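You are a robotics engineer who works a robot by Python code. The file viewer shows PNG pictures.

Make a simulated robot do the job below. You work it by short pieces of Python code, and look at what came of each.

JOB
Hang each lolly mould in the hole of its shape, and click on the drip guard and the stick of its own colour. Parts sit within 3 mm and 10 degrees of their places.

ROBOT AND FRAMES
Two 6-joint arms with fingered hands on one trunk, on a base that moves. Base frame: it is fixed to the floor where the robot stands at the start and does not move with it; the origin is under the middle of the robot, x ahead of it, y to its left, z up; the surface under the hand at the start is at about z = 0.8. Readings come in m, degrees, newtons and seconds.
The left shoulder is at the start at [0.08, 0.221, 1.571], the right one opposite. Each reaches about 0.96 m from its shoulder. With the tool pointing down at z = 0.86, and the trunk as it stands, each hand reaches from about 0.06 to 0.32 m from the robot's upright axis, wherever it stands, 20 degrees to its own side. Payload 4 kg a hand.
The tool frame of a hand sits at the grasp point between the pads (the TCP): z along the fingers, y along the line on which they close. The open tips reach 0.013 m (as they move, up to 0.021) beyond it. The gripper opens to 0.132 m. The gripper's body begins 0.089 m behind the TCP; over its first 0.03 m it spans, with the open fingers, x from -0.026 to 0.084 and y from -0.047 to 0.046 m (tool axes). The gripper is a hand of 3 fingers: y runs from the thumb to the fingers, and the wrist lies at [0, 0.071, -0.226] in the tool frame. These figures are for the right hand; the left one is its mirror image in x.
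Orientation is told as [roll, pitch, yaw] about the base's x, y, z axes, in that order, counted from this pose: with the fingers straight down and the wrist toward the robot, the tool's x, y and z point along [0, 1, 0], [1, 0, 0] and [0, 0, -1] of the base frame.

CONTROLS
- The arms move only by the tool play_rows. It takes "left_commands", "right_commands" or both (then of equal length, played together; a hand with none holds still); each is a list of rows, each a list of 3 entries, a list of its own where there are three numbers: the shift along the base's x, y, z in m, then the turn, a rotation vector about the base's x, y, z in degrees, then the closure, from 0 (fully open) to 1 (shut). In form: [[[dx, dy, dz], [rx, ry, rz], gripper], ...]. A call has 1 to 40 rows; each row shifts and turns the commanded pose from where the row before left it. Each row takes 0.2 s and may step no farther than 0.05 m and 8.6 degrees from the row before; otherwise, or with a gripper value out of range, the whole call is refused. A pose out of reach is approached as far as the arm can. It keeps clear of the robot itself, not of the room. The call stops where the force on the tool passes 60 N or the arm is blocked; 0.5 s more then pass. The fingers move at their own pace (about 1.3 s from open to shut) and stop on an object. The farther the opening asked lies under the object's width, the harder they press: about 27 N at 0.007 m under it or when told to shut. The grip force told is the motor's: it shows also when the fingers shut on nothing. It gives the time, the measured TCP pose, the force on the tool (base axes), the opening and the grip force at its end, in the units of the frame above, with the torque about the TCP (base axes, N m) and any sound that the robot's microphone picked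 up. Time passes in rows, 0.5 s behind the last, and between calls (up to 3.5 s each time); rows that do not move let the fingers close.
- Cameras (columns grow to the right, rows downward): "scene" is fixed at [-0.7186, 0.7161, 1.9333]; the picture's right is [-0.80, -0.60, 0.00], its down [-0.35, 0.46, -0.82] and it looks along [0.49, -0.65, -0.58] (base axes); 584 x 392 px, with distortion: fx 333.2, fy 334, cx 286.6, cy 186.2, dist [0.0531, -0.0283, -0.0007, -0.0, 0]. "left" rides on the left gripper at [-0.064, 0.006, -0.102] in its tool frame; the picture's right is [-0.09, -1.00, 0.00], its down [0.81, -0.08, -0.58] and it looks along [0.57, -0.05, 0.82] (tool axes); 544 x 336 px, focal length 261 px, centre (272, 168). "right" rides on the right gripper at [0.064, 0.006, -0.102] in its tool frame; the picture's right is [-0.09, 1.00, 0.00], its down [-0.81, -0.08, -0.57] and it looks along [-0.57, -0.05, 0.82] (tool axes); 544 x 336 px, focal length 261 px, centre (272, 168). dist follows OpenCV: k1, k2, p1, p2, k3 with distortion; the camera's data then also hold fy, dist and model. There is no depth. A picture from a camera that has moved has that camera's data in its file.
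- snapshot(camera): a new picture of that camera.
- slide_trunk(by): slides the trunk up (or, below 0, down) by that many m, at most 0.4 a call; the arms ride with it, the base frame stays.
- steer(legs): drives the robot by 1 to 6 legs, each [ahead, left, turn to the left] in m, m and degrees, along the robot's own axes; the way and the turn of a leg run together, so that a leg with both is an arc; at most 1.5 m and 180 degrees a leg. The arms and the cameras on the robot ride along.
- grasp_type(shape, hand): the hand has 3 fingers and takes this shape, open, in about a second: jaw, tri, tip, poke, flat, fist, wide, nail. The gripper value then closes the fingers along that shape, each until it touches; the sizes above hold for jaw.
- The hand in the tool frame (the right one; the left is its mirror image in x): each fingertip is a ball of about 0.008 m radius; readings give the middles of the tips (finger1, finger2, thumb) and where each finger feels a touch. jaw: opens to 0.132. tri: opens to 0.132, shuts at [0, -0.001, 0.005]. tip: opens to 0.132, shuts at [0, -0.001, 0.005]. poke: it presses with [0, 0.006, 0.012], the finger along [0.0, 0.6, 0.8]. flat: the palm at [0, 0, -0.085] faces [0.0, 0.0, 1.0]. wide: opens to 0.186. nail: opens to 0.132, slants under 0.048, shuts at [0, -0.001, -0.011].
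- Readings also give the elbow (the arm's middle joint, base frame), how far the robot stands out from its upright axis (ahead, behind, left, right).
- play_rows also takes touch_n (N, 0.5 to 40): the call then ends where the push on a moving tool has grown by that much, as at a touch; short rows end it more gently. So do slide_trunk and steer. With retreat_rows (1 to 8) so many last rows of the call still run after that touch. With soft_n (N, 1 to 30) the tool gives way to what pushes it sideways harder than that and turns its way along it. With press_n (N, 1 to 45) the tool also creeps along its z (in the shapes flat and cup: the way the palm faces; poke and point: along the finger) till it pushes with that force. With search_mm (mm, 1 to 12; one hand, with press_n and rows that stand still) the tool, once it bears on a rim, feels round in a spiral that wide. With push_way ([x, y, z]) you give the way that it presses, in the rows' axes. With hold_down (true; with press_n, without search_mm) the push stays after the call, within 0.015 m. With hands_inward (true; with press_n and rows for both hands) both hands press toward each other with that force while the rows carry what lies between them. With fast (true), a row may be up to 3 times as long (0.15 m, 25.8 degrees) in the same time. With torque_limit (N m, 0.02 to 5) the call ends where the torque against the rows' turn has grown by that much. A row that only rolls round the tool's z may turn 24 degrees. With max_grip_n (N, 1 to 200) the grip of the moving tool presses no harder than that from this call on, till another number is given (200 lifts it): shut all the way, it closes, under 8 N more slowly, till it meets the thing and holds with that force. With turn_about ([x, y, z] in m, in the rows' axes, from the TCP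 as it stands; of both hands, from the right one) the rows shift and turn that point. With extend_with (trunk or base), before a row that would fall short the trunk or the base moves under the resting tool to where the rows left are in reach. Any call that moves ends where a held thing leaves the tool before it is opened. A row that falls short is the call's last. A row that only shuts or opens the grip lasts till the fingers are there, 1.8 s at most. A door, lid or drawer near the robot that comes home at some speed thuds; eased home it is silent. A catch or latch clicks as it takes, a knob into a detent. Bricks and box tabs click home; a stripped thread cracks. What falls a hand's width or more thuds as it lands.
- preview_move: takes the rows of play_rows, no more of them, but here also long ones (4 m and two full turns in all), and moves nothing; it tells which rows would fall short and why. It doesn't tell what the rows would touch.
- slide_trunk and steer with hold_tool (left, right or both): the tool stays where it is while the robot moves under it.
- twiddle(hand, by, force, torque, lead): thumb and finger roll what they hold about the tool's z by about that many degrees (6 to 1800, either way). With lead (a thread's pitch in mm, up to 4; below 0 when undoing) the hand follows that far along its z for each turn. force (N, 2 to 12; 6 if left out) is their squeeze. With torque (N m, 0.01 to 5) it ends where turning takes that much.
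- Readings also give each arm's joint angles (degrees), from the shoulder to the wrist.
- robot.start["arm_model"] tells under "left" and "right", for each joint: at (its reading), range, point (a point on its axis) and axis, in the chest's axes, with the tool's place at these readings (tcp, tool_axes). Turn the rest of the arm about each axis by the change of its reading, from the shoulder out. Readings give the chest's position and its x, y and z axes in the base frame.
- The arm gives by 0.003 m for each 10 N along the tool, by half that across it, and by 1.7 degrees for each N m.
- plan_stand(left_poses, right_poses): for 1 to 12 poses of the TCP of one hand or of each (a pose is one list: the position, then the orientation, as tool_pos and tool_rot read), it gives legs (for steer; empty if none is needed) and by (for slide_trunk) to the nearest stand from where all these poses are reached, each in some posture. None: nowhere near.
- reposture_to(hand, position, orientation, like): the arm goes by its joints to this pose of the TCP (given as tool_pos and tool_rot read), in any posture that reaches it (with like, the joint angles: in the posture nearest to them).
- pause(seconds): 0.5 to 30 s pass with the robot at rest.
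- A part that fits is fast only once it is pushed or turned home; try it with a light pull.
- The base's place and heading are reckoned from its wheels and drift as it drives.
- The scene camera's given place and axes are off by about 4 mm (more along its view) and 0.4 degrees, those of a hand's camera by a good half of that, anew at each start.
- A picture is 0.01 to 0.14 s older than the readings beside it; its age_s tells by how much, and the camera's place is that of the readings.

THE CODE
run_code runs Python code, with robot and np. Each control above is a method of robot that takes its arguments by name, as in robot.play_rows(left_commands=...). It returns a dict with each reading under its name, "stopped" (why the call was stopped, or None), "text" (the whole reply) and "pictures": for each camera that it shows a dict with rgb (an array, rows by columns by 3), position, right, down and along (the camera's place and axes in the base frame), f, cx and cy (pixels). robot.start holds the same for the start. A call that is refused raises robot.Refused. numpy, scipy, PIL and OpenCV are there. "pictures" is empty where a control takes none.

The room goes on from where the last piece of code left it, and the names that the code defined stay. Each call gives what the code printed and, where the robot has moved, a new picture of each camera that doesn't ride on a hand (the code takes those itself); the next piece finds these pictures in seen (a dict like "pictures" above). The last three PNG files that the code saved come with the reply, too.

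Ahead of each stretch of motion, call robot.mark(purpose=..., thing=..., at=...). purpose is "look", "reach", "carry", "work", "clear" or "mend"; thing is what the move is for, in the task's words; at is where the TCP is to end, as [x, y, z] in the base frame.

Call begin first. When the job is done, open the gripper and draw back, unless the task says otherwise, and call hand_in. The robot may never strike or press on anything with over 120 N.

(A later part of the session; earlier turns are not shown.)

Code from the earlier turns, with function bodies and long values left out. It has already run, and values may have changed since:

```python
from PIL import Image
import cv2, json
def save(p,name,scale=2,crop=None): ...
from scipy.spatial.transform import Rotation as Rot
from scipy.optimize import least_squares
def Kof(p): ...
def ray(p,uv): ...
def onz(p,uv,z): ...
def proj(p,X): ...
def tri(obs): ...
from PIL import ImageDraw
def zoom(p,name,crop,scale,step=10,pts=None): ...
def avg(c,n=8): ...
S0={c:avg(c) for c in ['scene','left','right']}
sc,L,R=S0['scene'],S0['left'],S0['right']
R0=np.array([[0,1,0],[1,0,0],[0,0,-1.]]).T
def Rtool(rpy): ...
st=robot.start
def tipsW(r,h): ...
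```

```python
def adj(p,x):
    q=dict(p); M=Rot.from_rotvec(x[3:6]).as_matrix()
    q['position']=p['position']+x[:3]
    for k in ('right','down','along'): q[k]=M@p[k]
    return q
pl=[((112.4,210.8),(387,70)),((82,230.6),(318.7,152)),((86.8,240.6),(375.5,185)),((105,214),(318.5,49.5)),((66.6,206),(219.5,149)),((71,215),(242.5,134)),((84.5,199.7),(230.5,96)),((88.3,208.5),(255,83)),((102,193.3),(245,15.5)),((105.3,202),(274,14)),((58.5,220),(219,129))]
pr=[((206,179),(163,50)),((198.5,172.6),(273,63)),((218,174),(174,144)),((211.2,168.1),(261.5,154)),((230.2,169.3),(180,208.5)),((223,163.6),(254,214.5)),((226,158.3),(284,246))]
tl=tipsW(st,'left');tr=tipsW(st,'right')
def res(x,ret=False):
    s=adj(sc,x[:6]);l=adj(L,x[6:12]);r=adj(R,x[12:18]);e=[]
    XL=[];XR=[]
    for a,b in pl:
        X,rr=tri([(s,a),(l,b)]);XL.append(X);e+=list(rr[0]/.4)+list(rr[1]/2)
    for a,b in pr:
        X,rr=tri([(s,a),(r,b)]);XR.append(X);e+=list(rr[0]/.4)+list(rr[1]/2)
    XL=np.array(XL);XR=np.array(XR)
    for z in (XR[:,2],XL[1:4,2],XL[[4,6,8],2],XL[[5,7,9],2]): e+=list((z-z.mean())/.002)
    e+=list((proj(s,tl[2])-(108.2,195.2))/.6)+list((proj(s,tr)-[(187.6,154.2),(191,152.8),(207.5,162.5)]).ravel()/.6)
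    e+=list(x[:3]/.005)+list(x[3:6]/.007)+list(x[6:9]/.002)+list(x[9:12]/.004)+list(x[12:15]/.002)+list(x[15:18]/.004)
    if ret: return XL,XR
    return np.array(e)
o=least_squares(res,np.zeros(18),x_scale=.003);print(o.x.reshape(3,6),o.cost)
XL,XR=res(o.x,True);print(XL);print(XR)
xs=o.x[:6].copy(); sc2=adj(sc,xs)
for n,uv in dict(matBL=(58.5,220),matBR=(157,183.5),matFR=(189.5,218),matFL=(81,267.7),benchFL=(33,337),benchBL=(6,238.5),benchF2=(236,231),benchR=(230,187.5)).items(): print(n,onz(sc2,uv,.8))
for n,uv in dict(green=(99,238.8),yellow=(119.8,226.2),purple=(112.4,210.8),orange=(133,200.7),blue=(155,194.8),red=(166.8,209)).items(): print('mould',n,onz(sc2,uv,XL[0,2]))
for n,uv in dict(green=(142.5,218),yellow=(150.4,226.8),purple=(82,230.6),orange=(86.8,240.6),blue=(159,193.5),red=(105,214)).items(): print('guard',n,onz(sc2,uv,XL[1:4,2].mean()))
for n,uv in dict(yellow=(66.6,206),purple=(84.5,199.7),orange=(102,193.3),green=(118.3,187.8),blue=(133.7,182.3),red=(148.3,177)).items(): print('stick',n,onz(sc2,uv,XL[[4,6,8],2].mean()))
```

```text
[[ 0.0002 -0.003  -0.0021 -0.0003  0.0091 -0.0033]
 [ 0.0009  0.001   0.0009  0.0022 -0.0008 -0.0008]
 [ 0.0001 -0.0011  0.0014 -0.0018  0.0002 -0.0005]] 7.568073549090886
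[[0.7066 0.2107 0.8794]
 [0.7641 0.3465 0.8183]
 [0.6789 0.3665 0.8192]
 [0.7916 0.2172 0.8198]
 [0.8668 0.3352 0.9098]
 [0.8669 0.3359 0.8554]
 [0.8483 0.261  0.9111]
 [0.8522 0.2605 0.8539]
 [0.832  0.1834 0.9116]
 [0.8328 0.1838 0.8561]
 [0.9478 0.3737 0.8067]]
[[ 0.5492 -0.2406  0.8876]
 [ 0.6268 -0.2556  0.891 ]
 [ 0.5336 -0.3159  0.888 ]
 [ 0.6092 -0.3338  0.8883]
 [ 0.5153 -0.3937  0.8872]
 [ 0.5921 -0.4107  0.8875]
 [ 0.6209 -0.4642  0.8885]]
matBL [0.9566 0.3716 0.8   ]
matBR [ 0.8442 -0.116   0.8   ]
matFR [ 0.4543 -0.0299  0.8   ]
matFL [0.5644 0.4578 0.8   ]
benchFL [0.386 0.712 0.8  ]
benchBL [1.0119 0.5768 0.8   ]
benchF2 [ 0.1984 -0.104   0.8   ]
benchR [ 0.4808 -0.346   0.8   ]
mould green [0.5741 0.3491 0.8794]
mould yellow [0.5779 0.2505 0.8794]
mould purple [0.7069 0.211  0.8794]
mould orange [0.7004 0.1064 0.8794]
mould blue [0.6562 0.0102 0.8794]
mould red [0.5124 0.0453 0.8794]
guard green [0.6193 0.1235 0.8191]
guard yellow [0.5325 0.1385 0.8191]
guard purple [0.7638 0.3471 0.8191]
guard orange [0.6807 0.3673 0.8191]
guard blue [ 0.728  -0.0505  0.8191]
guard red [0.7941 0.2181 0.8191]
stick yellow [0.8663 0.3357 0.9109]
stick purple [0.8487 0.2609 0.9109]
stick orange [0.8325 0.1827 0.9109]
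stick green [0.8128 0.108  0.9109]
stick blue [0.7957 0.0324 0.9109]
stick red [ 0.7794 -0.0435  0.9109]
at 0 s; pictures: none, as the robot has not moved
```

```python
th=np.radians(-12.7); U=np.array([np.cos(th),np.sin(th),0]);V=np.array([-np.sin(th),np.cos(th),0])
def uvz(X): X=np.array(X); return np.stack([X@U,X@V,X[...,2]],-1)
R2=adj(R,o.x[12:18]); L2=adj(L,o.x[6:12])
for z in (0.1,0.15,0.2,0.25,0.3):
    print(z,'base',onz(sc2,[(202.5,345),(207,325),(243,294),(210,362),(240,388),(255,391),(275,386),(305,345),(309,328),(298,314)],z)[:,:2].round(2).tolist())
for z in (0.1,0.2,0.3,0.4,0.5,0.6):
    print(z,'low shelf',uvz(onz(sc2,[(80,383),(240,283)],z)).round(3).tolist(),'mid',uvz(onz(sc2,[(63,360),(240,255)],z)).round(3).tolist())
print('bench end (right cam)',uvz(onz(R2,[(306,151),(407,161),(127,131),(0,118)],.8)))
for z in (0.7,.75,.8): print(z,'green/wall',uvz(onz(R2,[(408,162),(358,255)],z)),uvz(onz(R2,[(160,238),(170,320)],z)))
print('wall/bench',uvz(onz(R2,[(489,2),(450,80)],.8)))
zoom(sc,'s2.png',(180,100,400,260),6,10)
zoom(sc,'s3.png',(0,250,330,392),4.5,10)
```

```text
0.1 base [[0.27, 0.17], [0.34, 0.07], [0.32, -0.21], [0.16, 0.21], [-0.06, 0.21], [-0.13, 0.17], [-0.19, 0.09], [-0.19, -0.18], [-0.16, -0.28], [-0.05, -0.31]]
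0.15 base [[0.24, 0.19], [0.31, 0.09], [0.29, -0.19], [0.14, 0.22], [-0.07, 0.22], [-0.14, 0.19], [-0.21, 0.11], [-0.21, -0.15], [-0.17, -0.25], [-0.07, -0.28]]
0.2 base [[0.21, 0.2], [0.28, 0.11], [0.26, -0.16], [0.11, 0.24], [-0.09, 0.23], [-0.16, 0.2], [-0.22, 0.13], [-0.22, -0.13], [-0.19, -0.22], [-0.09, -0.25]]
0.25 base [[0.19, 0.22], [0.25, 0.13], [0.23, -0.14], [0.09, 0.25], [-0.11, 0.25], [-0.18, 0.22], [-0.24, 0.14], [-0.24, -0.1], [-0.2, -0.19], [-0.11, -0.23]]
0.3 base [[0.16, 0.23], [0.22, 0.14], [0.2, -0.11], [0.07, 0.26], [-0.13, 0.26], [-0.19, 0.23], [-0.25, 0.16], [-0.25, -0.08], [-0.22, -0.17], [-0.12, -0.2]]
0.1 low shelf [[0.448, 0.794, 0.1], [0.441, -0.171, 0.1]] mid [[0.633, 0.832, 0.1], [0.649, -0.309, 0.1]]
0.2 low shelf [[0.377, 0.78, 0.2], [0.37, -0.132, 0.2]] mid [[0.552, 0.816, 0.2], [0.567, -0.263, 0.2]]
0.3 low shelf [[0.305, 0.766, 0.3], [0.299, -0.093, 0.3]] mid [[0.47, 0.799, 0.3], [0.484, -0.217, 0.3]]
0.4 low shelf [[0.234, 0.752, 0.4], [0.228, -0.055, 0.4]] mid [[0.389, 0.783, 0.4], [0.402, -0.171, 0.4]]
0.5 low shelf [[0.163, 0.738, 0.5], [0.157, -0.016, 0.5]] mid [[0.308, 0.767, 0.5], [0.32, -0.124, 0.5]]
0.6 low shelf [[0.092, 0.724, 0.6], [0.086, 0.023, 0.6]] mid [[0.226, 0.751, 0.6], [0.238, -0.078, 0.6]]
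bench end (right cam) [[ 0.727  -0.2351  0.8   ]
 [ 0.8629 -0.2331  0.8   ]
 [ 0.5029 -0.2353  0.8   ]
 [ 0.3558 -0.237   0.8   ]]
0.7 green/wall [[ 0.9354 -0.2931  0.7   ]
 [ 0.931  -0.5623  0.7   ]] [[ 0.4709 -0.5611  0.7   ]
 [ 0.4567 -0.9493  0.7   ]]
0.75 green/wall [[ 0.9002 -0.2638  0.75  ]
 [ 0.8963 -0.4984  0.75  ]] [[ 0.4954 -0.4973  0.75  ]
 [ 0.483  -0.8355  0.75  ]]
0.8 green/wall [[ 0.8649 -0.2345  0.8   ]
 [ 0.8616 -0.4344  0.8   ]] [[ 0.5199 -0.4335  0.8   ]
 [ 0.5093 -0.7218  0.8   ]]
wall/bench [[ 0.8632 -0.0535  0.8   ]
 [ 0.8644 -0.1258  0.8   ]]
at 0 s; pictures: s2.png, s3.png
```

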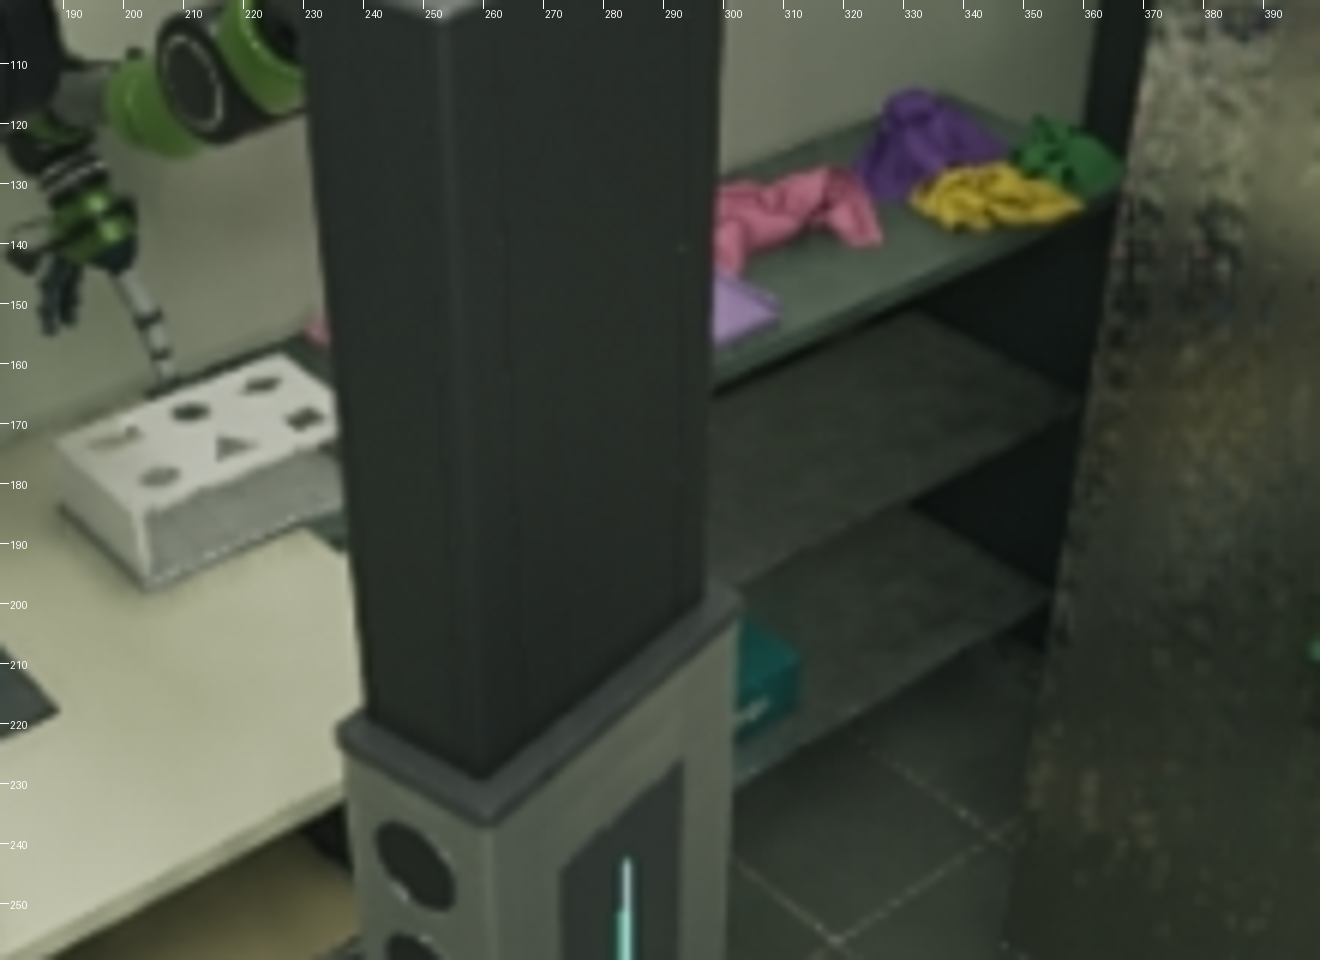

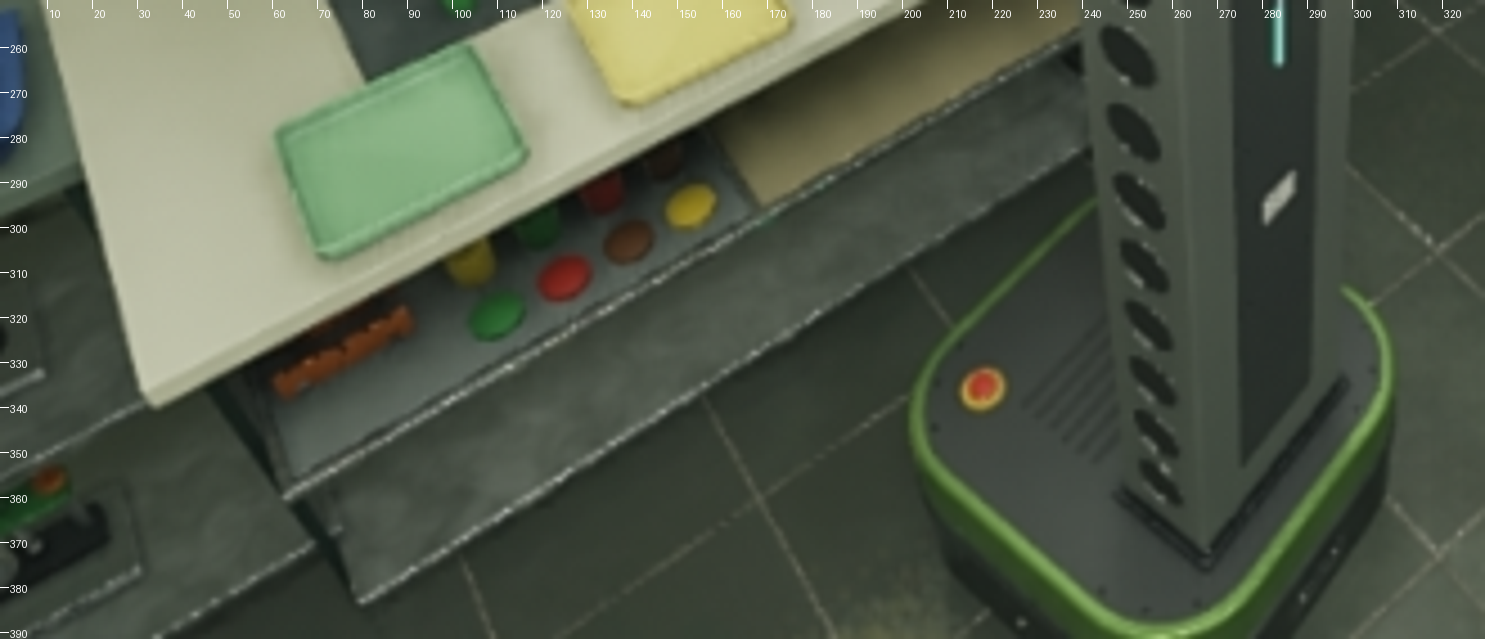

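```python
AM=st['arm_model']
def rotm(a,t):
    K=np.array([[0,-a[2],a[1]],[a[2],0,-a[0]],[-a[1],a[0],0]]);return np.eye(3)+np.sin(t)*K+(1-np.cos(t))*K@K
JJ=[0,1,3,4,5,6]
MD={h:dict(at=np.array(AM[h]['at'])[JJ],rng=np.array(AM[h]['range'])[JJ],pt=np.array(AM[h]['point'])[JJ],ax=np.array(AM[h]['axis'])[JJ]/np.linalg.norm(np.array(AM[h]['axis'])[JJ],axis=1,keepdims=True),tcp=np.array(AM[h]['tcp']),R=np.array(AM[h]['tool_axes']).T) for h in AM}
def fk(h,q):
    m=MD[h];Rm=np.eye(3);t=np.zeros(3);P=[];A=[]
    for i in range(6):
        P.append(Rm@m['pt'][i]+t);A.append(Rm@m['ax'][i])
        Q=rotm(m['ax'][i],np.radians(q[i]-m['at'][i]))
        t=Rm@(m['pt'][i]-Q@m['pt'][i])+t;Rm=Rm@Q
    return Rm@m['tcp']+t,Rm@m['R'],np.array(P),np.array(A)
def ik(h,p,Rt,q0,it=60):
    q=np.array(q0,float);m=MD[h]
    for k in range(it):
        x,Rm,P,A=fk(h,q)
        e=np.r_[p-x,0.25*Rot.from_matrix(Rt@Rm.T).as_rotvec()]
        if np.linalg.norm(e)<3e-4: return q,True
        J=np.vstack([np.cross(A,x-P).T,0.25*A.T])
        d=np.degrees(J.T@np.linalg.solve(J@J.T+1e-4*np.eye(6),e))
        d*=min(1,20/np.abs(d).max())
        q=np.clip(q+d,m['rng'][:,0],m['rng'][:,1])
    return q,False
def tochest(stand,p,Rt):
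    x,y,hd,z=stand;Rz=rotm([0,0,1],np.radians(hd))
    return Rz.T@(np.array(p)-[x,y,z])-[0.004,0,0],Rz.T@Rt
P=dict(ys=(0.866,0.336,.895),ps=(.849,.261,.895),rs=(.779,-.044,.895),pg=(.764,.347,.825),og=(.68,.367,.825),gm=(.574,.349,.875),rm=(.512,.045,.875),yg=(.532,.138,.825),bg=(.728,-.05,.825),circ=(.549,-.24,.9),sq=(.515,-.394,.9),dia=(.592,-.411,.9),dia_hi=(.592,-.411,1.04))
def table(h,stand,P,yaws=range(-180,181,15)):
    for n,p in P.items():
        s=''
        for y in yaws:
            pc,Rc=tochest(stand,p,Rtool([0,0,y]))
            ok=False
            az=np.degrees(np.arctan2(pc[1]-MD[h]['pt'][0][1],pc[0]-.074))
            rel=(y-stand[2]-az+180)%360-180
            sg=1 if h=='left' else -1
            q,ok=ik(h,pc,Rc,[az*sg,60,50,-30*np.sin(np.radians(rel)),-80,rel*sg*.9])
            mg=np.minimum(q-MD[h]['rng'][:,0],MD[h]['rng'][:,1]-q).min()
            s+=('#' if mg>8 else '+') if ok else '.'
        print('%7s'%n,s)
print('        '+''.join('|' if y%90==0 else ' ' for y in range(-180,181,15)))
for stand in [(0,0,0,1.25),(0,0,-45,1.25),(0,0,-60,1.25),(0.04,0,-60,1.2)]:
    print(stand);table('left',stand,P)
```

```text
|     |     |     |     |
(0, 0, 0, 1.25)
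     ys .........................
     ps .#.....................#.
     rs ###.................##+.#
     pg +.#####.............####+
     og +.######+.........+#####+
     gm +.+###+.............+###+
     rm ###+..............+###..#
     yg +###+.............+####.+
     bg ####..............####++#
   circ ####+.........++####+.+##
     sq ..................##.+##.
    dia .........................
 dia_hi .........................
(0, 0, -45, 1.25)
     ys #.+#####...........######
     ps +.+####++.........+#####+
     rs +###+.............+###+.+
     pg #+.#####+..........+#####
     og #+.+####+...........+####
     gm ##.+##+...............+##
     rm ++++................+++.+
     yg .+###+..............+###.
     bg #####+...........+####+.#
   circ #+...............+##+.+##
     sq #+.............+###+.+###
    dia ##++..........+#####.+###
 dia_hi #+..............+###..###
(0, 0, -60, 1.25)
     ys #+.#####............#####
     ps #.+#####+..........+#####
     rs .###+.............++###..
     pg #+.######+.........+#####
     og +#.+####+............++++
     gm .++.+##+.................
     rm ...+.................+...
     yg +.+###+..............+##+
     bg +####+............+####.+
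   circ ++................+#+.+#+
     sq #+..............+##+.+###
    dia ##+............+####..###
 dia_hi +................+++..+++
(0.04, 0, -60, 1.2)
     ys #+.#####+..........++####
     ps #..###++............+####
     rs .##+................+#+..
     pg #+.+####+............+###
     og ++..###+..............+++
     gm ....+++..................
     rm .........................
     yg .....+................+..
     bg +##++..............+##+.+
   circ ...................++.++.
     sq +...............++#+.+#++
    dia ++..............+##+..##+
 dia_hi ...................+.....
at 0 s; pictures: none, as the robot has not moved
```

```python
def rect(p,name,c,z,half,px=0.0002,pts=None,grid=0.01,ret=False,circles=()):
    # top view of plane z ; up = +x, left = +y
    hx,hy=(half,half) if np.isscalar(half) else half
    nx=int(2*hx/px);ny=int(2*hy/px)
    xs_=c[0]+hx-(np.arange(nx)+.5)*px; ys_=c[1]+hy-(np.arange(ny)+.5)*px
    Xg,Yg=np.meshgrid(xs_,ys_,indexing='ij')
    uv=proj(p,np.stack([Xg.ravel(),Yg.ravel(),np.full(Xg.size,z)],1)).reshape(nx,ny,2).astype(np.float32)
    im=cv2.remap(p['rgb'],uv[...,0],uv[...,1],cv2.INTER_CUBIC)
    I=Image.fromarray(im);D=ImageDraw.Draw(I)
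    f=lambda x,y:((c[1]+hy-y)/px,(c[0]+hx-x)/px)
    if grid:
        for x in np.arange(np.ceil((c[0]-hx)/grid),(c[0]+hx)/grid)*grid:
            a,b=f(x,c[1]+hy);D.line([0,b,10,b],fill='white');D.text((12,b-5),'%.3f'%x,fill='white')
        for y in np.arange(np.ceil((c[1]-hy)/grid),(c[1]+hy)/grid)*grid:
            a,b=f(c[0]+hx,y);D.line([a,0,a,10],fill='white');D.text((a-14,12),'%.3f'%y,fill='white')
    if pts is not None:
        for q in pts:
            a,b=f(q[0],q[1]);D.ellipse([a-2,b-2,a+2,b+2],fill='cyan')
    for q in circles:
        a,b=f(q[0],q[1]);r_=q[2]/px;D.ellipse([a-r_,b-r_,a+r_,b+r_],outline='cyan')
    if name: I.save(name)
    return I
rect(L2,'a.png',(0.7066,0.2107),0.8794,0.045,0.0001)
rect(L2,'b.png',(0.7916,0.2172),0.815,0.045,0.0001)
rect(R2,'c.png',(0.57,-0.325),0.888,(0.1,0.15),0.0002)
H0=dict(rect=[(257.3,25.2),(293.5,29.8),(283.3,99.3),(251.4,95.3)],tri=[(153.3,118),(205.2,148.7),(160.7,165.6)],hex=[(263.3,133.4),(282.3,146.4),(279,165.7),(259,173),(240,161.7),(241.5,142.3)],sq=[(161.2,194.4),(196.2,197.6),(197.4,221.2),(165,218.4)],dia=[(256,195.6),(270.7,216.3),(251.8,232.4),(236.3,213.6)])
for n,uv in H0.items():
    X=onz(R2,uv,.888);print(n,X.mean(0),uvz(X.mean(0)),np.linalg.norm(X-np.roll(X,1,0),axis=1),np.degrees(np.arctan2(*(X-np.roll(X,1,0))[:,1::-1].T)))
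X=onz(L2,[(372.6,50),(401.2,60),(398.3,91.3),(371,80)],.875);print(X.mean(0),np.linalg.norm(X-np.roll(X,1,0),axis=1),X[0]-X[2],X[1]-X[3])
```

```text
rect [ 0.6252 -0.2577  0.888 ] [ 0.6666 -0.114   0.888 ] [0.049  0.0248 0.0494 0.0253] [  77.3805  -11.7549 -102.023   167.3409]
tri [ 0.5326 -0.3173  0.888 ] [ 0.5893 -0.1925  0.888 ] [0.0483 0.0486 0.048 ] [  77.9307  -42.7478 -162.767 ]
hex [ 0.6086 -0.334   0.888 ] [ 0.6671 -0.192   0.888 ] [0.0212 0.021  0.021  0.0207 0.0215 0.0207] [  19.0777  -43.1741 -102.4679 -161.1895  137.6847   76.9779]
sq [ 0.5158 -0.3931  0.888 ] [ 0.5896 -0.27    0.888 ] [0.0347 0.035  0.0348 0.0348] [  77.5574  -12.3341 -102.7012  167.572 ]
dia [ 0.5918 -0.4099  0.888 ] [ 0.6675 -0.2698  0.888 ] [0.0337 0.0331 0.0337 0.0335] [  43.9134  -68.6918 -135.2128  111.7784]
[0.7077 0.212  0.875 ] [0.0253 0.0254 0.0262 0.0259] [ 0.0318 -0.0288  0.    ] [-0.0189 -0.0211  0.    ]
at 0 s; pictures: a.png, b.png, c.png
```

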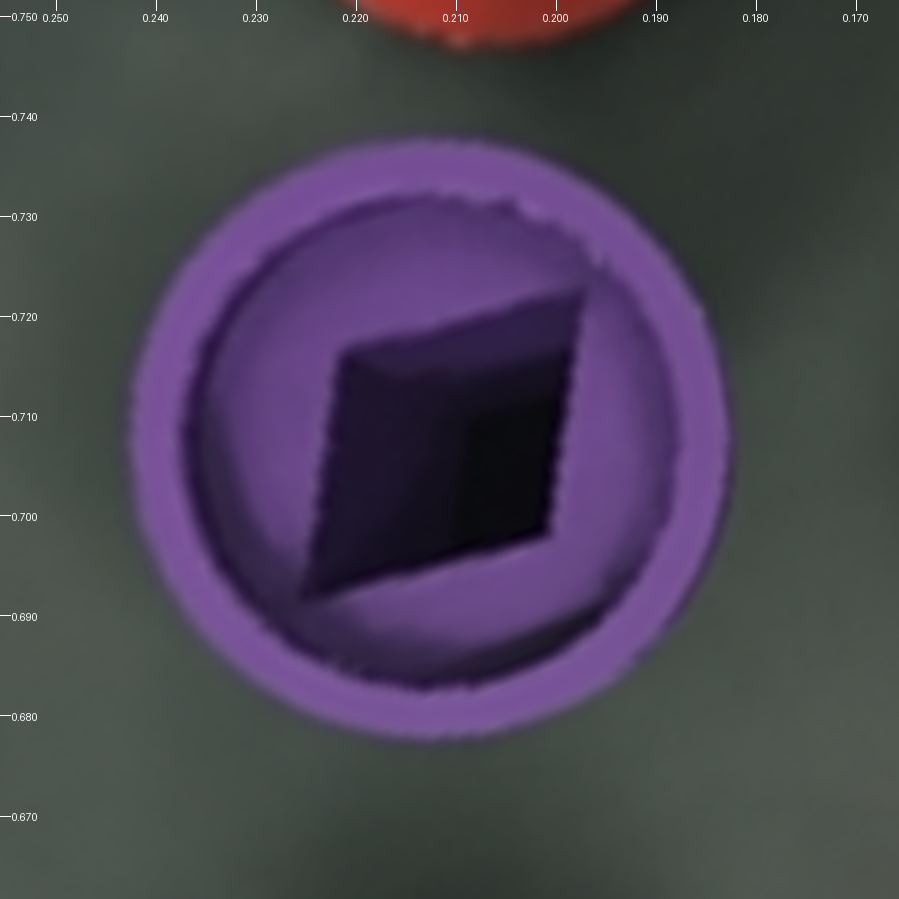

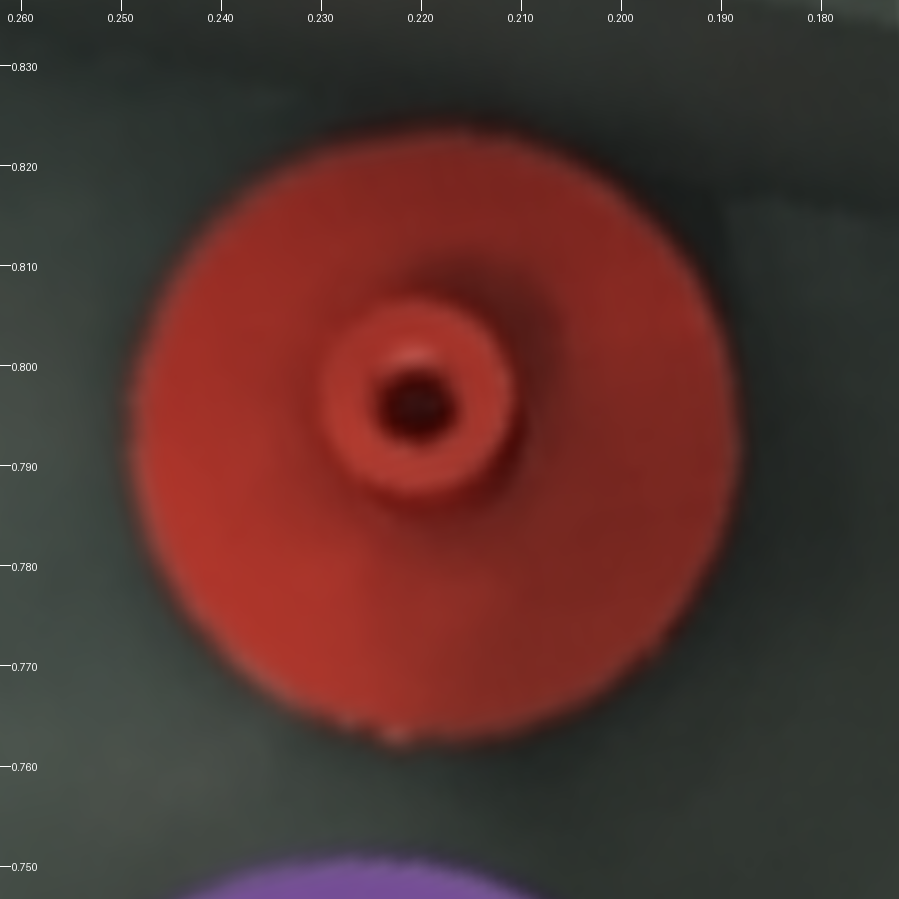

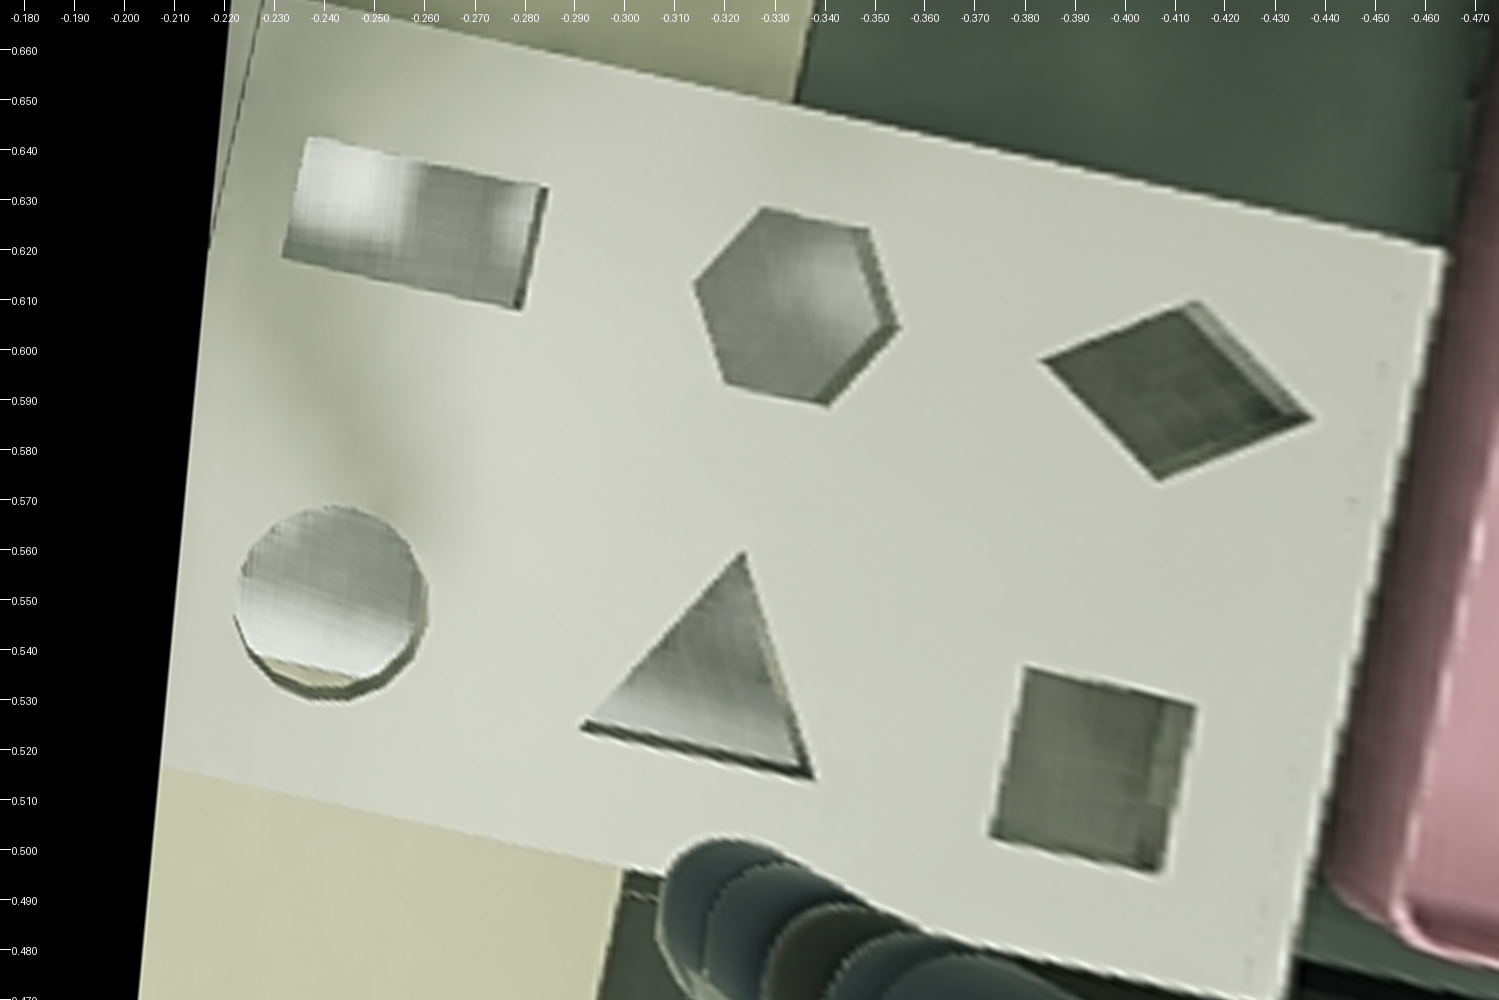

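```python
m=MD['left']
W0=m['pt'][4]; wt=m['R'].T@(W0-m['tcp']); a7t=m['R'].T@m['ax'][5]; print(wt,a7t)
S_=m['pt'][1];E_=m['pt'][2];L1=np.linalg.norm(E_-S_);L2_=np.linalg.norm(W0-E_)
e1_0=np.degrees(np.arctan2((E_-S_)[2],(E_-S_)[0]));e2_0=np.degrees(np.arctan2((W0-E_)[2],(W0-E_)[0]));fa0=np.degrees(np.arctan2(0.0619,0.9981))
print(L1,L2_,e1_0,e2_0,fa0)
def aik(stand,p,Rt):
    pc,Rc=tochest(stand,p,Rt)
    w=pc+Rc@wt-S_; az=np.arctan2(w[1],w[0]);r=np.hypot(w[0],w[1]);d=np.hypot(r,w[2])
    if d>L1+L2_-1e-4: return None
    a=np.arccos((L1**2+d*d-L2_**2)/(2*L1*d));b=np.arccos((L2_**2+d*d-L1**2)/(2*L2_*d));el=np.arctan2(w[2],r)
    e1=np.degrees(el-a);e2=np.degrees(el+b)
    q2=m['at'][1]+e1-e1_0;q4=m['at'][2]+(e2-e1)-(e2_0-e1_0)
    q=np.array([np.degrees(az),q2,q4,m['at'][3],m['at'][4],m['at'][5]])
    R3=rotm([0,0,1],az)@rotm([0,-1,0],np.radians(e2-e2_0))
    M=R3.T@Rc@m['R'].T     # = Rx5 * R6 * R7
    f=-m['ax'][3]; t=-(M@m['ax'][5]); up=np.array([-f[2],0,f[0]])
    q6=-np.degrees(np.arccos(np.clip(f@t,-1,1)))
    q5=np.degrees(np.arctan2(t[1],-(t@up)))*-1
    M7=(rotm(m['ax'][3],np.radians(q5))@rotm(m['ax'][4],np.radians(q6-m['at'][4]))).T@M
    q7=np.degrees(Rot.from_matrix(M7).as_rotvec()@m['ax'][5])
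    q[3:]=q5,q6,q7
    return q,stand[3]+L1*np.sin(el-a)
q,ez=aik((0,0,-45,1.3),P['gm'],Rtool([0,0,-130]));print(q,ez,fk('left',q)[:2],tochest((0,0,-45,1.3),P['gm'],Rtool([0,0,-130])))
def marg(stand,p,yaw):
    r=aik(stand,p,Rtool([0,0,yaw]))
    if r is None: return -99,0
    q=r[0];return min(np.minimum(q-m['rng'][:,0],m['rng'][:,1]-q).min(),(q[2]-6)/1.5),r[1]
def table(stand,P):
    print(stand)
    print('        '+''.join('%-6d'%y for y in range(-270,-29,30)))
    for n,p in P.items():
        s='';ez=9
        for y in range(-270,-29,5):
            g,e=marg(stand,p,y);s+='#' if g>7 else '+' if g>2 else '.'
            if g>2: ez=min(ez,e)
        print('%7s'%n,s,'%.2f'%ez)
P=dict(ys=(0.866,0.336,.895),ys_hi=(0.866,0.336,.97),ps=(.849,.261,.895),rs=(.779,-.044,.895),pg=(.764,.347,.825),rg=(.794,.218,.825),og=(.68,.367,.825),gm=(.574,.349,.875),gm_hi=(.574,.349,.99),rm=(.512,.045,.875),rm_hi=(.512,.045,.99),yg=(.532,.138,.825),bg=(.728,-.05,.825),circ=(.549,-.24,.895),circ_hi=(.549,-.24,1.03),sq=(.515,-.394,.895),sq_hi=(.515,-.394,1.03),dia=(.592,-.411,.895),dia_hi=(.592,-.411,1.03))
for stand in [(0,0,-45,1.35),(0.02,0,-55,1.4),(0.02,0,-60,1.35)]: table(stand,P)
print('fridge',onz(sc2,[(352,275),(425,322),(440,305)],0))
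```

```text
[-0.      0.0707 -0.2256] [ 0.      0.6428 -0.766 ]
0.3769204292685659 0.34410547801509933 -47.34388125171724 -2.7817503297771684 3.5488149620712166
[  76.4349    5.0653  120.6766  -11.8217  -87.5146 -165.0441] 0.9300946097580294 (array([ 0.1564,  0.651 , -0.4264]), array([[ 0.9962,  0.0872,  0.0029],
       [ 0.0873, -0.9962, -0.0036],
       [ 0.0026,  0.0039, -1.    ]])) (array([ 0.1551,  0.6527, -0.425 ]), array([[ 0.9962,  0.0872,  0.    ],
       [ 0.0872, -0.9962,  0.    ],
       [ 0.    ,  0.    , -1.    ]]))
(0, 0, -45, 1.35)
        -270  -240  -210  -180  -150  -120  -90   -60   -30   
     ys .......#############+...+#############........... 1.10
  ys_hi ....################+...+################........ 1.11
     ps ###################+...+###################...... 1.07
     rs #############+...+################++............. 1.02
     pg #####################+...+####################### 1.03
     rg ##################+...+######################++++ 1.02
     og ..++##################+...+##################++.. 1.00
     gm ........++#############+...+#############++...... 0.98
  gm_hi .............++#######+.....+######+++........... 0.99
     rm ++############+...+############+................. 0.97
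  rm_hi .......+.................+....................... 0.97
     yg ..+###############...+##############++........... 0.97
     bg #############+...+#################++............ 1.00
   circ #######+...+#############++...................... 0.98
circ_hi +####++.....+#####+++............................ 1.01
     sq ####+....+###############++...................... 1.02
  sq_hi ###+.....+##########++........................... 1.05
    dia #####+....#####################++................ 1.05
 dia_hi #####+....+#############++....................... 1.09
(0.02, 0, -55, 1.4)
        -270  -240  -210  -180  -150  -120  -90   -60   -30   
     ys ........#############+...#############+.......... 1.13
  ys_hi ....#################+...+#################...... 1.14
     ps ####################+...+###################+.... 1.10
     rs ##############+...+#################++........... 1.05
     pg ######################+...######################. 1.07
     rg ###################+...+######################### 1.06
     og +++####################+...+####################+ 1.04
     gm ..............+++++++++#+...+###############++... 1.02
  gm_hi ..............+++++++++++....+##########+........ 1.03
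     rm +###############...+##############++............. 1.03
  rm_hi .....++++..................+++................... 1.03
     yg .++################+...#################++....... 1.02
     bg ##############...+###################++.......... 1.03
   circ #######+...+##############++..................... 1.02
circ_hi ######+.....+#######++........................... 1.04
     sq ####+...+#################++..................... 1.04
  sq_hi ###+.....+##########++........................... 1.07
    dia #####+...+###################+++................. 1.07
 dia_hi ####++....+############++........................ 1.09
(0.02, 0, -60, 1.35)
        -270  -240  -210  -180  -150  -120  -90   -60   -30   
     ys ......###############+...+###############........ 1.09
  ys_hi ..+##################+...+###################.... 1.10
     ps ####################+...+#####################++. 1.05
     rs ##############+....###############++............. 1.00
     pg ######################+...+###################### 1.02
     rg ####################....+###################++... 1.01
     og ....++++++++++++++++++#+....##################++. 1.00
     gm .............................++############++.... 0.98
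  gm_hi ..............................+######+++......... 0.99
     rm ...+##########+++...+++##########+............... 0.98
  rm_hi ................................................. 9.00
     yg ....++##############+...###############+......... 0.97
     bg ##############+...+################++............ 0.98
   circ #######+....+###########++....................... 0.97
circ_hi .++++++......+++++............................... 0.99
     sq ####+....+#############++........................ 0.99
  sq_hi ###+.....++######++.............................. 1.02
    dia #####+....+###############++..................... 1.01
 dia_hi ####+.....++########+++.......................... 1.05
fridge [[-0.1428 -0.861   0.    ]
 [-0.6814 -0.8116  0.    ]
 [-0.719  -0.9959  0.    ]]
at 0 s; pictures: none, as the robot has not moved
```

```python
import itertools
out=[]
PP={k:P[k] for k in ['ys','gm_hi','rm_hi','circ_hi','sq_hi','dia']}
for hd,u_,v_,z in itertools.product([-45,-55,-65],[0,0.03],[-0.04,0,0.04],[1.4,1.44,1.48]):
    xy=u_*U+v_*V;stand=(xy[0],xy[1],hd,z);w=[]
    Rz=rotm([0,0,1],np.radians(hd));sh=xy+Rz@[.078,.221,0]
    for n,p in PP.items():
        az=np.degrees(np.arctan2(p[1]-sh[1],p[0]-sh[0]))
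        w.append(5*sum(marg(stand,p,az+y)[0]>3 for y in range(-170,-30,5)))
    out.append((min(w),hd,u_,v_,z,w))
out.sort(reverse=True)
for r in out[:12]: print(r)
```

```text
(np.int64(65), -45, 0.03, 0.04, 1.44, [np.int64(75), np.int64(65), np.int64(65), np.int64(65), np.int64(80), np.int64(80)])
(np.int64(60), -45, 0.03, 0.04, 1.48, [np.int64(60), np.int64(80), np.int64(75), np.int64(70), np.int64(90), np.int64(65)])
(np.int64(60), -45, 0.03, 0, 1.44, [np.int64(60), np.int64(65), np.int64(65), np.int64(60), np.int64(75), np.int64(105)])
(np.int64(60), -55, 0.03, 0.04, 1.48, [np.int64(60), np.int64(80), np.int64(75), np.int64(70), np.int64(80), np.int64(95)])
(np.int64(55), -45, 0, 0.04, 1.44, [np.int64(55), np.int64(65), np.int64(65), np.int64(65), np.int64(85), np.int64(65)])
(np.int64(55), -55, 0.03, 0, 1.44, [np.int64(60), np.int64(70), np.int64(55), np.int64(60), np.int64(70), np.int64(125)])
(np.int64(55), -55, 0, 0.04, 1.44, [np.int64(55), np.int64(65), np.int64(65), np.int64(60), np.int64(75), np.int64(95)])
(np.int64(50), -45, 0, 0.04, 1.4, [np.int64(70), np.int64(55), np.int64(50), np.int64(60), np.int64(80), np.int64(80)])
(np.int64(50), -45, 0, 0, 1.4, [np.int64(55), np.int64(60), np.int64(50), np.int64(55), np.int64(70), np.int64(100)])
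(np.int64(50), -65, 0.03, 0.04, 1.48, [np.int64(50), np.int64(60), np.int64(70), np.int64(65), np.int64(75), np.int64(135)])
(np.int64(50), -65, 0, 0.04, 1.44, [np.int64(50), np.int64(70), np.int64(65), np.int64(60), np.int64(70), np.int64(135)])
(np.int64(45), -55, 0.03, 0.04, 1.44, [np.int64(80), np.int64(65), np.int64(45), np.int64(60), np.int64(75), np.int64(115)])
at 0 s; pictures: none, as the robot has not moved
```

```python
from scipy.spatial.transform import Slerp
xy=0.005*U+0.04*V; STAND=(xy[0],xy[1],-54,1.44)
table(STAND,dict(P,pm=(.707,.211,.875),pm_hi=(.707,.211,1.02),ym=(.578,.25,.875),ym_hi=(.578,.25,.99),om=(.7,.106,.99),bm=(.656,.01,.99),rect=(.625,-.258,.99),tri=(.533,-.317,.99),hex=(.609,-.334,.99)))
for f in np.linspace(0,1,5): print(aik((xy[0]*f,xy[1]*f,-54*f,1.571),(.69,.21,1.02),Rtool([0,0,-88])))
last=st; LOG=[]; PICS=[]
def pose(r=None):
    r=r or last; return np.array(r['left_tool_pos']),Rtool(r['left_tool_rot'])
def gv(w): return float(np.clip(1-w/0.132,0,1))
G=0.0
def mkrows(wps,vmax=0.04,wmax=7.5,blend=0.03,ease=True,start=None):
    # wps: list of (pos, yaw or R or None, grip or None); rounded corners, eased ends
    p0,Ra=start or pose();Ps=[p0];Rs=[Ra];Gs=[G]
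    for p,r,g in wps:
        Ps.append(np.array(p,float));Rs.append(Rs[-1] if r is None else Rtool([0,0,r]) if np.isscalar(r) else r);Gs.append(Gs[-1] if g is None else g)
    Ps=np.array(Ps);RR=Rot.from_matrix(Rs)
    d=np.linalg.norm(np.diff(Ps,axis=0),axis=1);a=np.degrees((RR[1:]*RR[:-1].inv()).magnitude())
    T=np.r_[0,np.cumsum(np.maximum(np.maximum(d/vmax,a/wmax),1e-3))]
    dt=0.02;k=max(1,int(blend/vmax*2/dt)) if (len(wps)>1 or ease) else 1
    if ease: k=max(k,int(min(1.5,T[-1])/dt))
    t=np.clip(np.arange(-k,T[-1]/dt+k+1)*dt,0,T[-1])
    X=np.stack([np.interp(t,T,Ps[:,i]) for i in range(3)]+[t],1)
    X=np.stack([np.convolve(X[:,i],np.ones(k)/k,'valid') for i in range(4)],1)
    n=max(1,int(np.ceil((len(X)-1)*dt-0.05)))
    X=np.stack([np.interp(np.linspace(0,len(X)-1,n+1),np.arange(len(X)),X[:,i]) for i in range(4)],1)
    X[0]=np.r_[Ps[0],0];X[-1]=np.r_[Ps[-1],T[-1]]
    Q=Slerp(T,RR)(np.clip(X[:,3],0,T[-1]));g=np.interp(X[:,3],T,Gs)
    rows=[[(X[i+1,:3]-X[i,:3]).tolist(),np.degrees((Q[i+1]*Q[i].inv()).as_rotvec()).tolist(),float(g[i+1])] for i in range(n)]
    return rows,X[:,:3],Q
def show(r):
    print('t',r['time'],'stop',r['stopped'],'pos',r['left_tool_pos'],'rot',r['left_tool_rot'],'F',r['left_contact_force'],'T',r['left_wrist_torque'],'w',r['left_width'],'gf',r['left_finger_force'])
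    extra=[l for l in r['text'].split('\n') if not l.startswith(('time','left_','right_','trunk travel','robot x','stands out','chest '))]
    if extra: print('  >>',' | '.join(extra))
def play(rows,**k):
    global last,G
    r=robot.play_rows(left_commands=rows,**k);last=r;G=rows[-1][2];LOG.append(r);show(r);return r
def check(X,Q,stand=None):
    w=99
    for x,q in zip(X,Q.as_matrix()):
        r=aik(stand or STAND,x,q)
        if r is None: return -99
        w=min(w,np.minimum(r[0]-m['rng'][:,0],m['rng'][:,1]-r[0]).min())
    return w
def go(wps,vmax=0.04,wmax=7.5,blend=0.03,ease=True,**k):
    rows,X,Q=mkrows(wps,vmax,wmax,blend,ease)
    w=check(X,Q)
    assert w>1.0,('joint margin',w)
    return play(rows,**k)
def snap(tag=''):
    r=robot.snapshot(camera='left');p=r['pictures']['left'];p=dict(p);p['tcp'],p['Rt']=pose();p['tips']=np.array(last['left_fingertips']);p['tag']=tag;PICS.append(p);return p
rows,X,Q=mkrows([((.69,.21,1.02),-88,0)])
print(len(rows),np.array([r[0]+r[1] for r in rows]),check(X,Q,(0,0,0,1.571)))
print(robot.preview_move(left_commands=rows)['text'])
```

```text
(np.float64(0.013671520893842782), np.float64(0.037922150736070075), -54, 1.44)
        -270  -240  -210  -180  -150  -120  -90   -60   -30   
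     ys .........############...+###########............. 1.17
  ys_hi ....################+...+################........ 1.16
     ps .##################+...+#################........ 1.13
     rs #############+...+####################++......... 1.09
     pg .+###################+...####################.... 1.10
     rg ###################...+######################.... 1.10
     og #######################...+###################### 1.08
     gm .....++################+...+#################++.. 1.06
  gm_hi ..........+############+....+###########++....... 1.06
     rm ##############+..+################++............. 1.07
  rm_hi .++######+++++....+++++######++.................. 1.07
     yg ##################+..+##################++....... 1.06
     bg #############+..+#######################++++..... 1.08
   circ ######+....#################++................... 1.07
circ_hi ######+....+##########++......................... 1.08
     sq ####+...+####################++++................ 1.10
  sq_hi ###+....+##############++........................ 1.11
    dia #####+...+##################..................... 1.13
 dia_hi #####....+################++..................... 1.14
     pm +##################+...##################++...... 1.07
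  pm_hi .....++###########+....+###########++............ 1.08
     ym ...++################+...#################+...... 1.06
  ym_hi ........+###########+....+###########++.......... 1.06
     om ..+#############+...+#############+.............. 1.07
     bm +############+....+###########++................. 1.07
   rect #######+....+##############+..................... 1.09
    tri #####+...+##############++....................... 1.08
    hex ######+...+################++.................... 1.11
(array([ -7.5805,  43.0759,  39.7796, -39.3373, -90.7937, -78.2158]), np.float64(1.3241255348078111))
(array([  6.7054,  30.0754,  62.5108, -39.8783, -97.7972, -85.0393]), np.float64(1.2663803862196366))
(array([  22.4357,   21.365 ,   76.236 ,  -40.4531, -100.1976,  -90.0319]), np.float64(1.2362768636224697))
(array([ 39.7225,  15.1616,  85.2349, -40.6714, -99.8895, -94.7615]), np.float64(1.2195113234579307))
(array([ 58.3639,  11.4188,  90.3373, -40.3913, -97.6443, -99.5323]), np.float64(1.2113764340863646))
14 [[-0.001  -0.0002 -0.0005  0.5624  0.5864 -2.2147]
 [-0.0029 -0.0007 -0.0015  1.5883  1.6561 -6.2548]
 [-0.0032 -0.0007 -0.0016  1.7548  1.8296 -6.9104]
 [-0.0032 -0.0007 -0.0016  1.7548  1.8296 -6.9104]
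 [-0.0032 -0.0007 -0.0016  1.7548  1.8296 -6.9104]
 [-0.0032 -0.0007 -0.0016  1.7548  1.8296 -6.9104]
 [-0.0032 -0.0007 -0.0016  1.7548  1.8296 -6.9104]
 [-0.0032 -0.0007 -0.0016  1.7548  1.8296 -6.9104]
 [-0.0032 -0.0007 -0.0016  1.7548  1.8296 -6.9104]
 [-0.0032 -0.0007 -0.0016  1.7548  1.8296 -6.9104]
 [-0.0032 -0.0007 -0.0016  1.7548  1.8296 -6.9104]
 [-0.0032 -0.0007 -0.0016  1.7548  1.8296 -6.9104]
 [-0.0029 -0.0007 -0.0015  1.5876  1.6554 -6.2522]
 [-0.001  -0.0002 -0.0005  0.5612  0.5851 -2.2099]] 10.735882254844398
every row is in reach
left fingertips at the last pose, as now bent (base frame): [[0.678, 0.138, 1.017], [0.702, 0.138, 1.017], [0.685, 0.287, 1.018]]
at 0 s; pictures: scene
```

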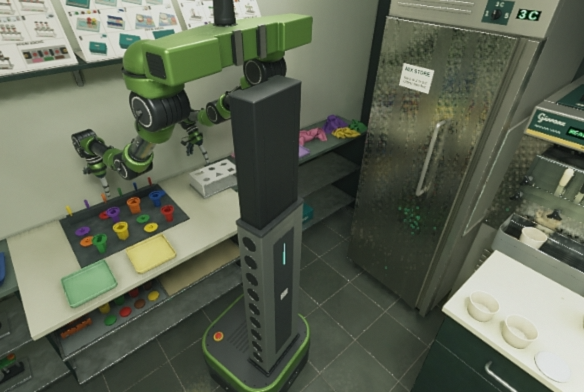

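```python
robot.mark(purpose='reach',thing='purple lolly mould',at=[.69,.21,1.02])
play(rows)
pA=snap('pre-steer')
r=robot.steer(legs=[[-0.005,0.0416,-54]],hold_tool='left');last=r;print(r['text'])
save(pA,'a.png',2.5)
```

```text
t 3.5 stop None pos [0.6895, 0.2115, 1.0207] rot [-0.2, 0.1, -87.9] F [0.1, 0.2, -0.4] T [0.02, -0.01, -0.01] w 0.1318 gf 0.0
  >> left joints allow a turn about the tool's z of: [80.0, -20.0]
time: 11.4
left_tool_pos: [0.6963, 0.1795, 1.0205]
left_tool_rot: [-0.4, -0.2, -90.7]
left_contact_force: [-0.1, -0.5, 0.3]
left_wrist_torque: [-0.01, -0.03, 0.0]
left_width: 0.1318
left_finger_force: 0.2
left_shape: jaw
left_fingertips: [[-0.013, 0.0752, 0.0046], [0.0127, 0.0743, 0.0044], [-0.0005, -0.0756, 0.0035]]
left_joint angles: [59.1, 11.2, 0.0, 91.2, -40.1, -97.7, -100.4]
left_elbow: [0.3526, 0.0943, 1.2127]
right_tool_pos: [0.1324, -0.6314, 0.9873]
right_tool_rot: [0.0, 0.2, -56.7]
right_contact_force: [0.4, 0.0, -0.3]
right_wrist_torque: [-0.01, -0.02, 0.0]
right_width: 0.132
right_finger_force: 0.0
right_shape: jaw
right_fingertips: [[0.012, 0.0739, 0.0043], [-0.0118, 0.0739, 0.0051], [-0.0001, -0.0741, 0.0043]]
right_joint angles: [4.5, 45.2, 0.0, 30.6, -3.2, -115.7, -4.9]
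right_elbow: [0.0128, -0.4078, 1.3319]
trunk travel left (down, up): [-0.824, 0.016]
robot x, y, heading: [0.0125, 0.0343, -56.8]
stands out: [0.753, 0.29, 0.704, 0.311]
chest position: [0.0158, 0.0355, 1.5714]
chest axes: [[0.5496, -0.8354, -0.0025], [0.8354, 0.5496, -0.0005], [0.0018, -0.0018, 1.0]]
at 11 s; pictures: scene, a.png
```

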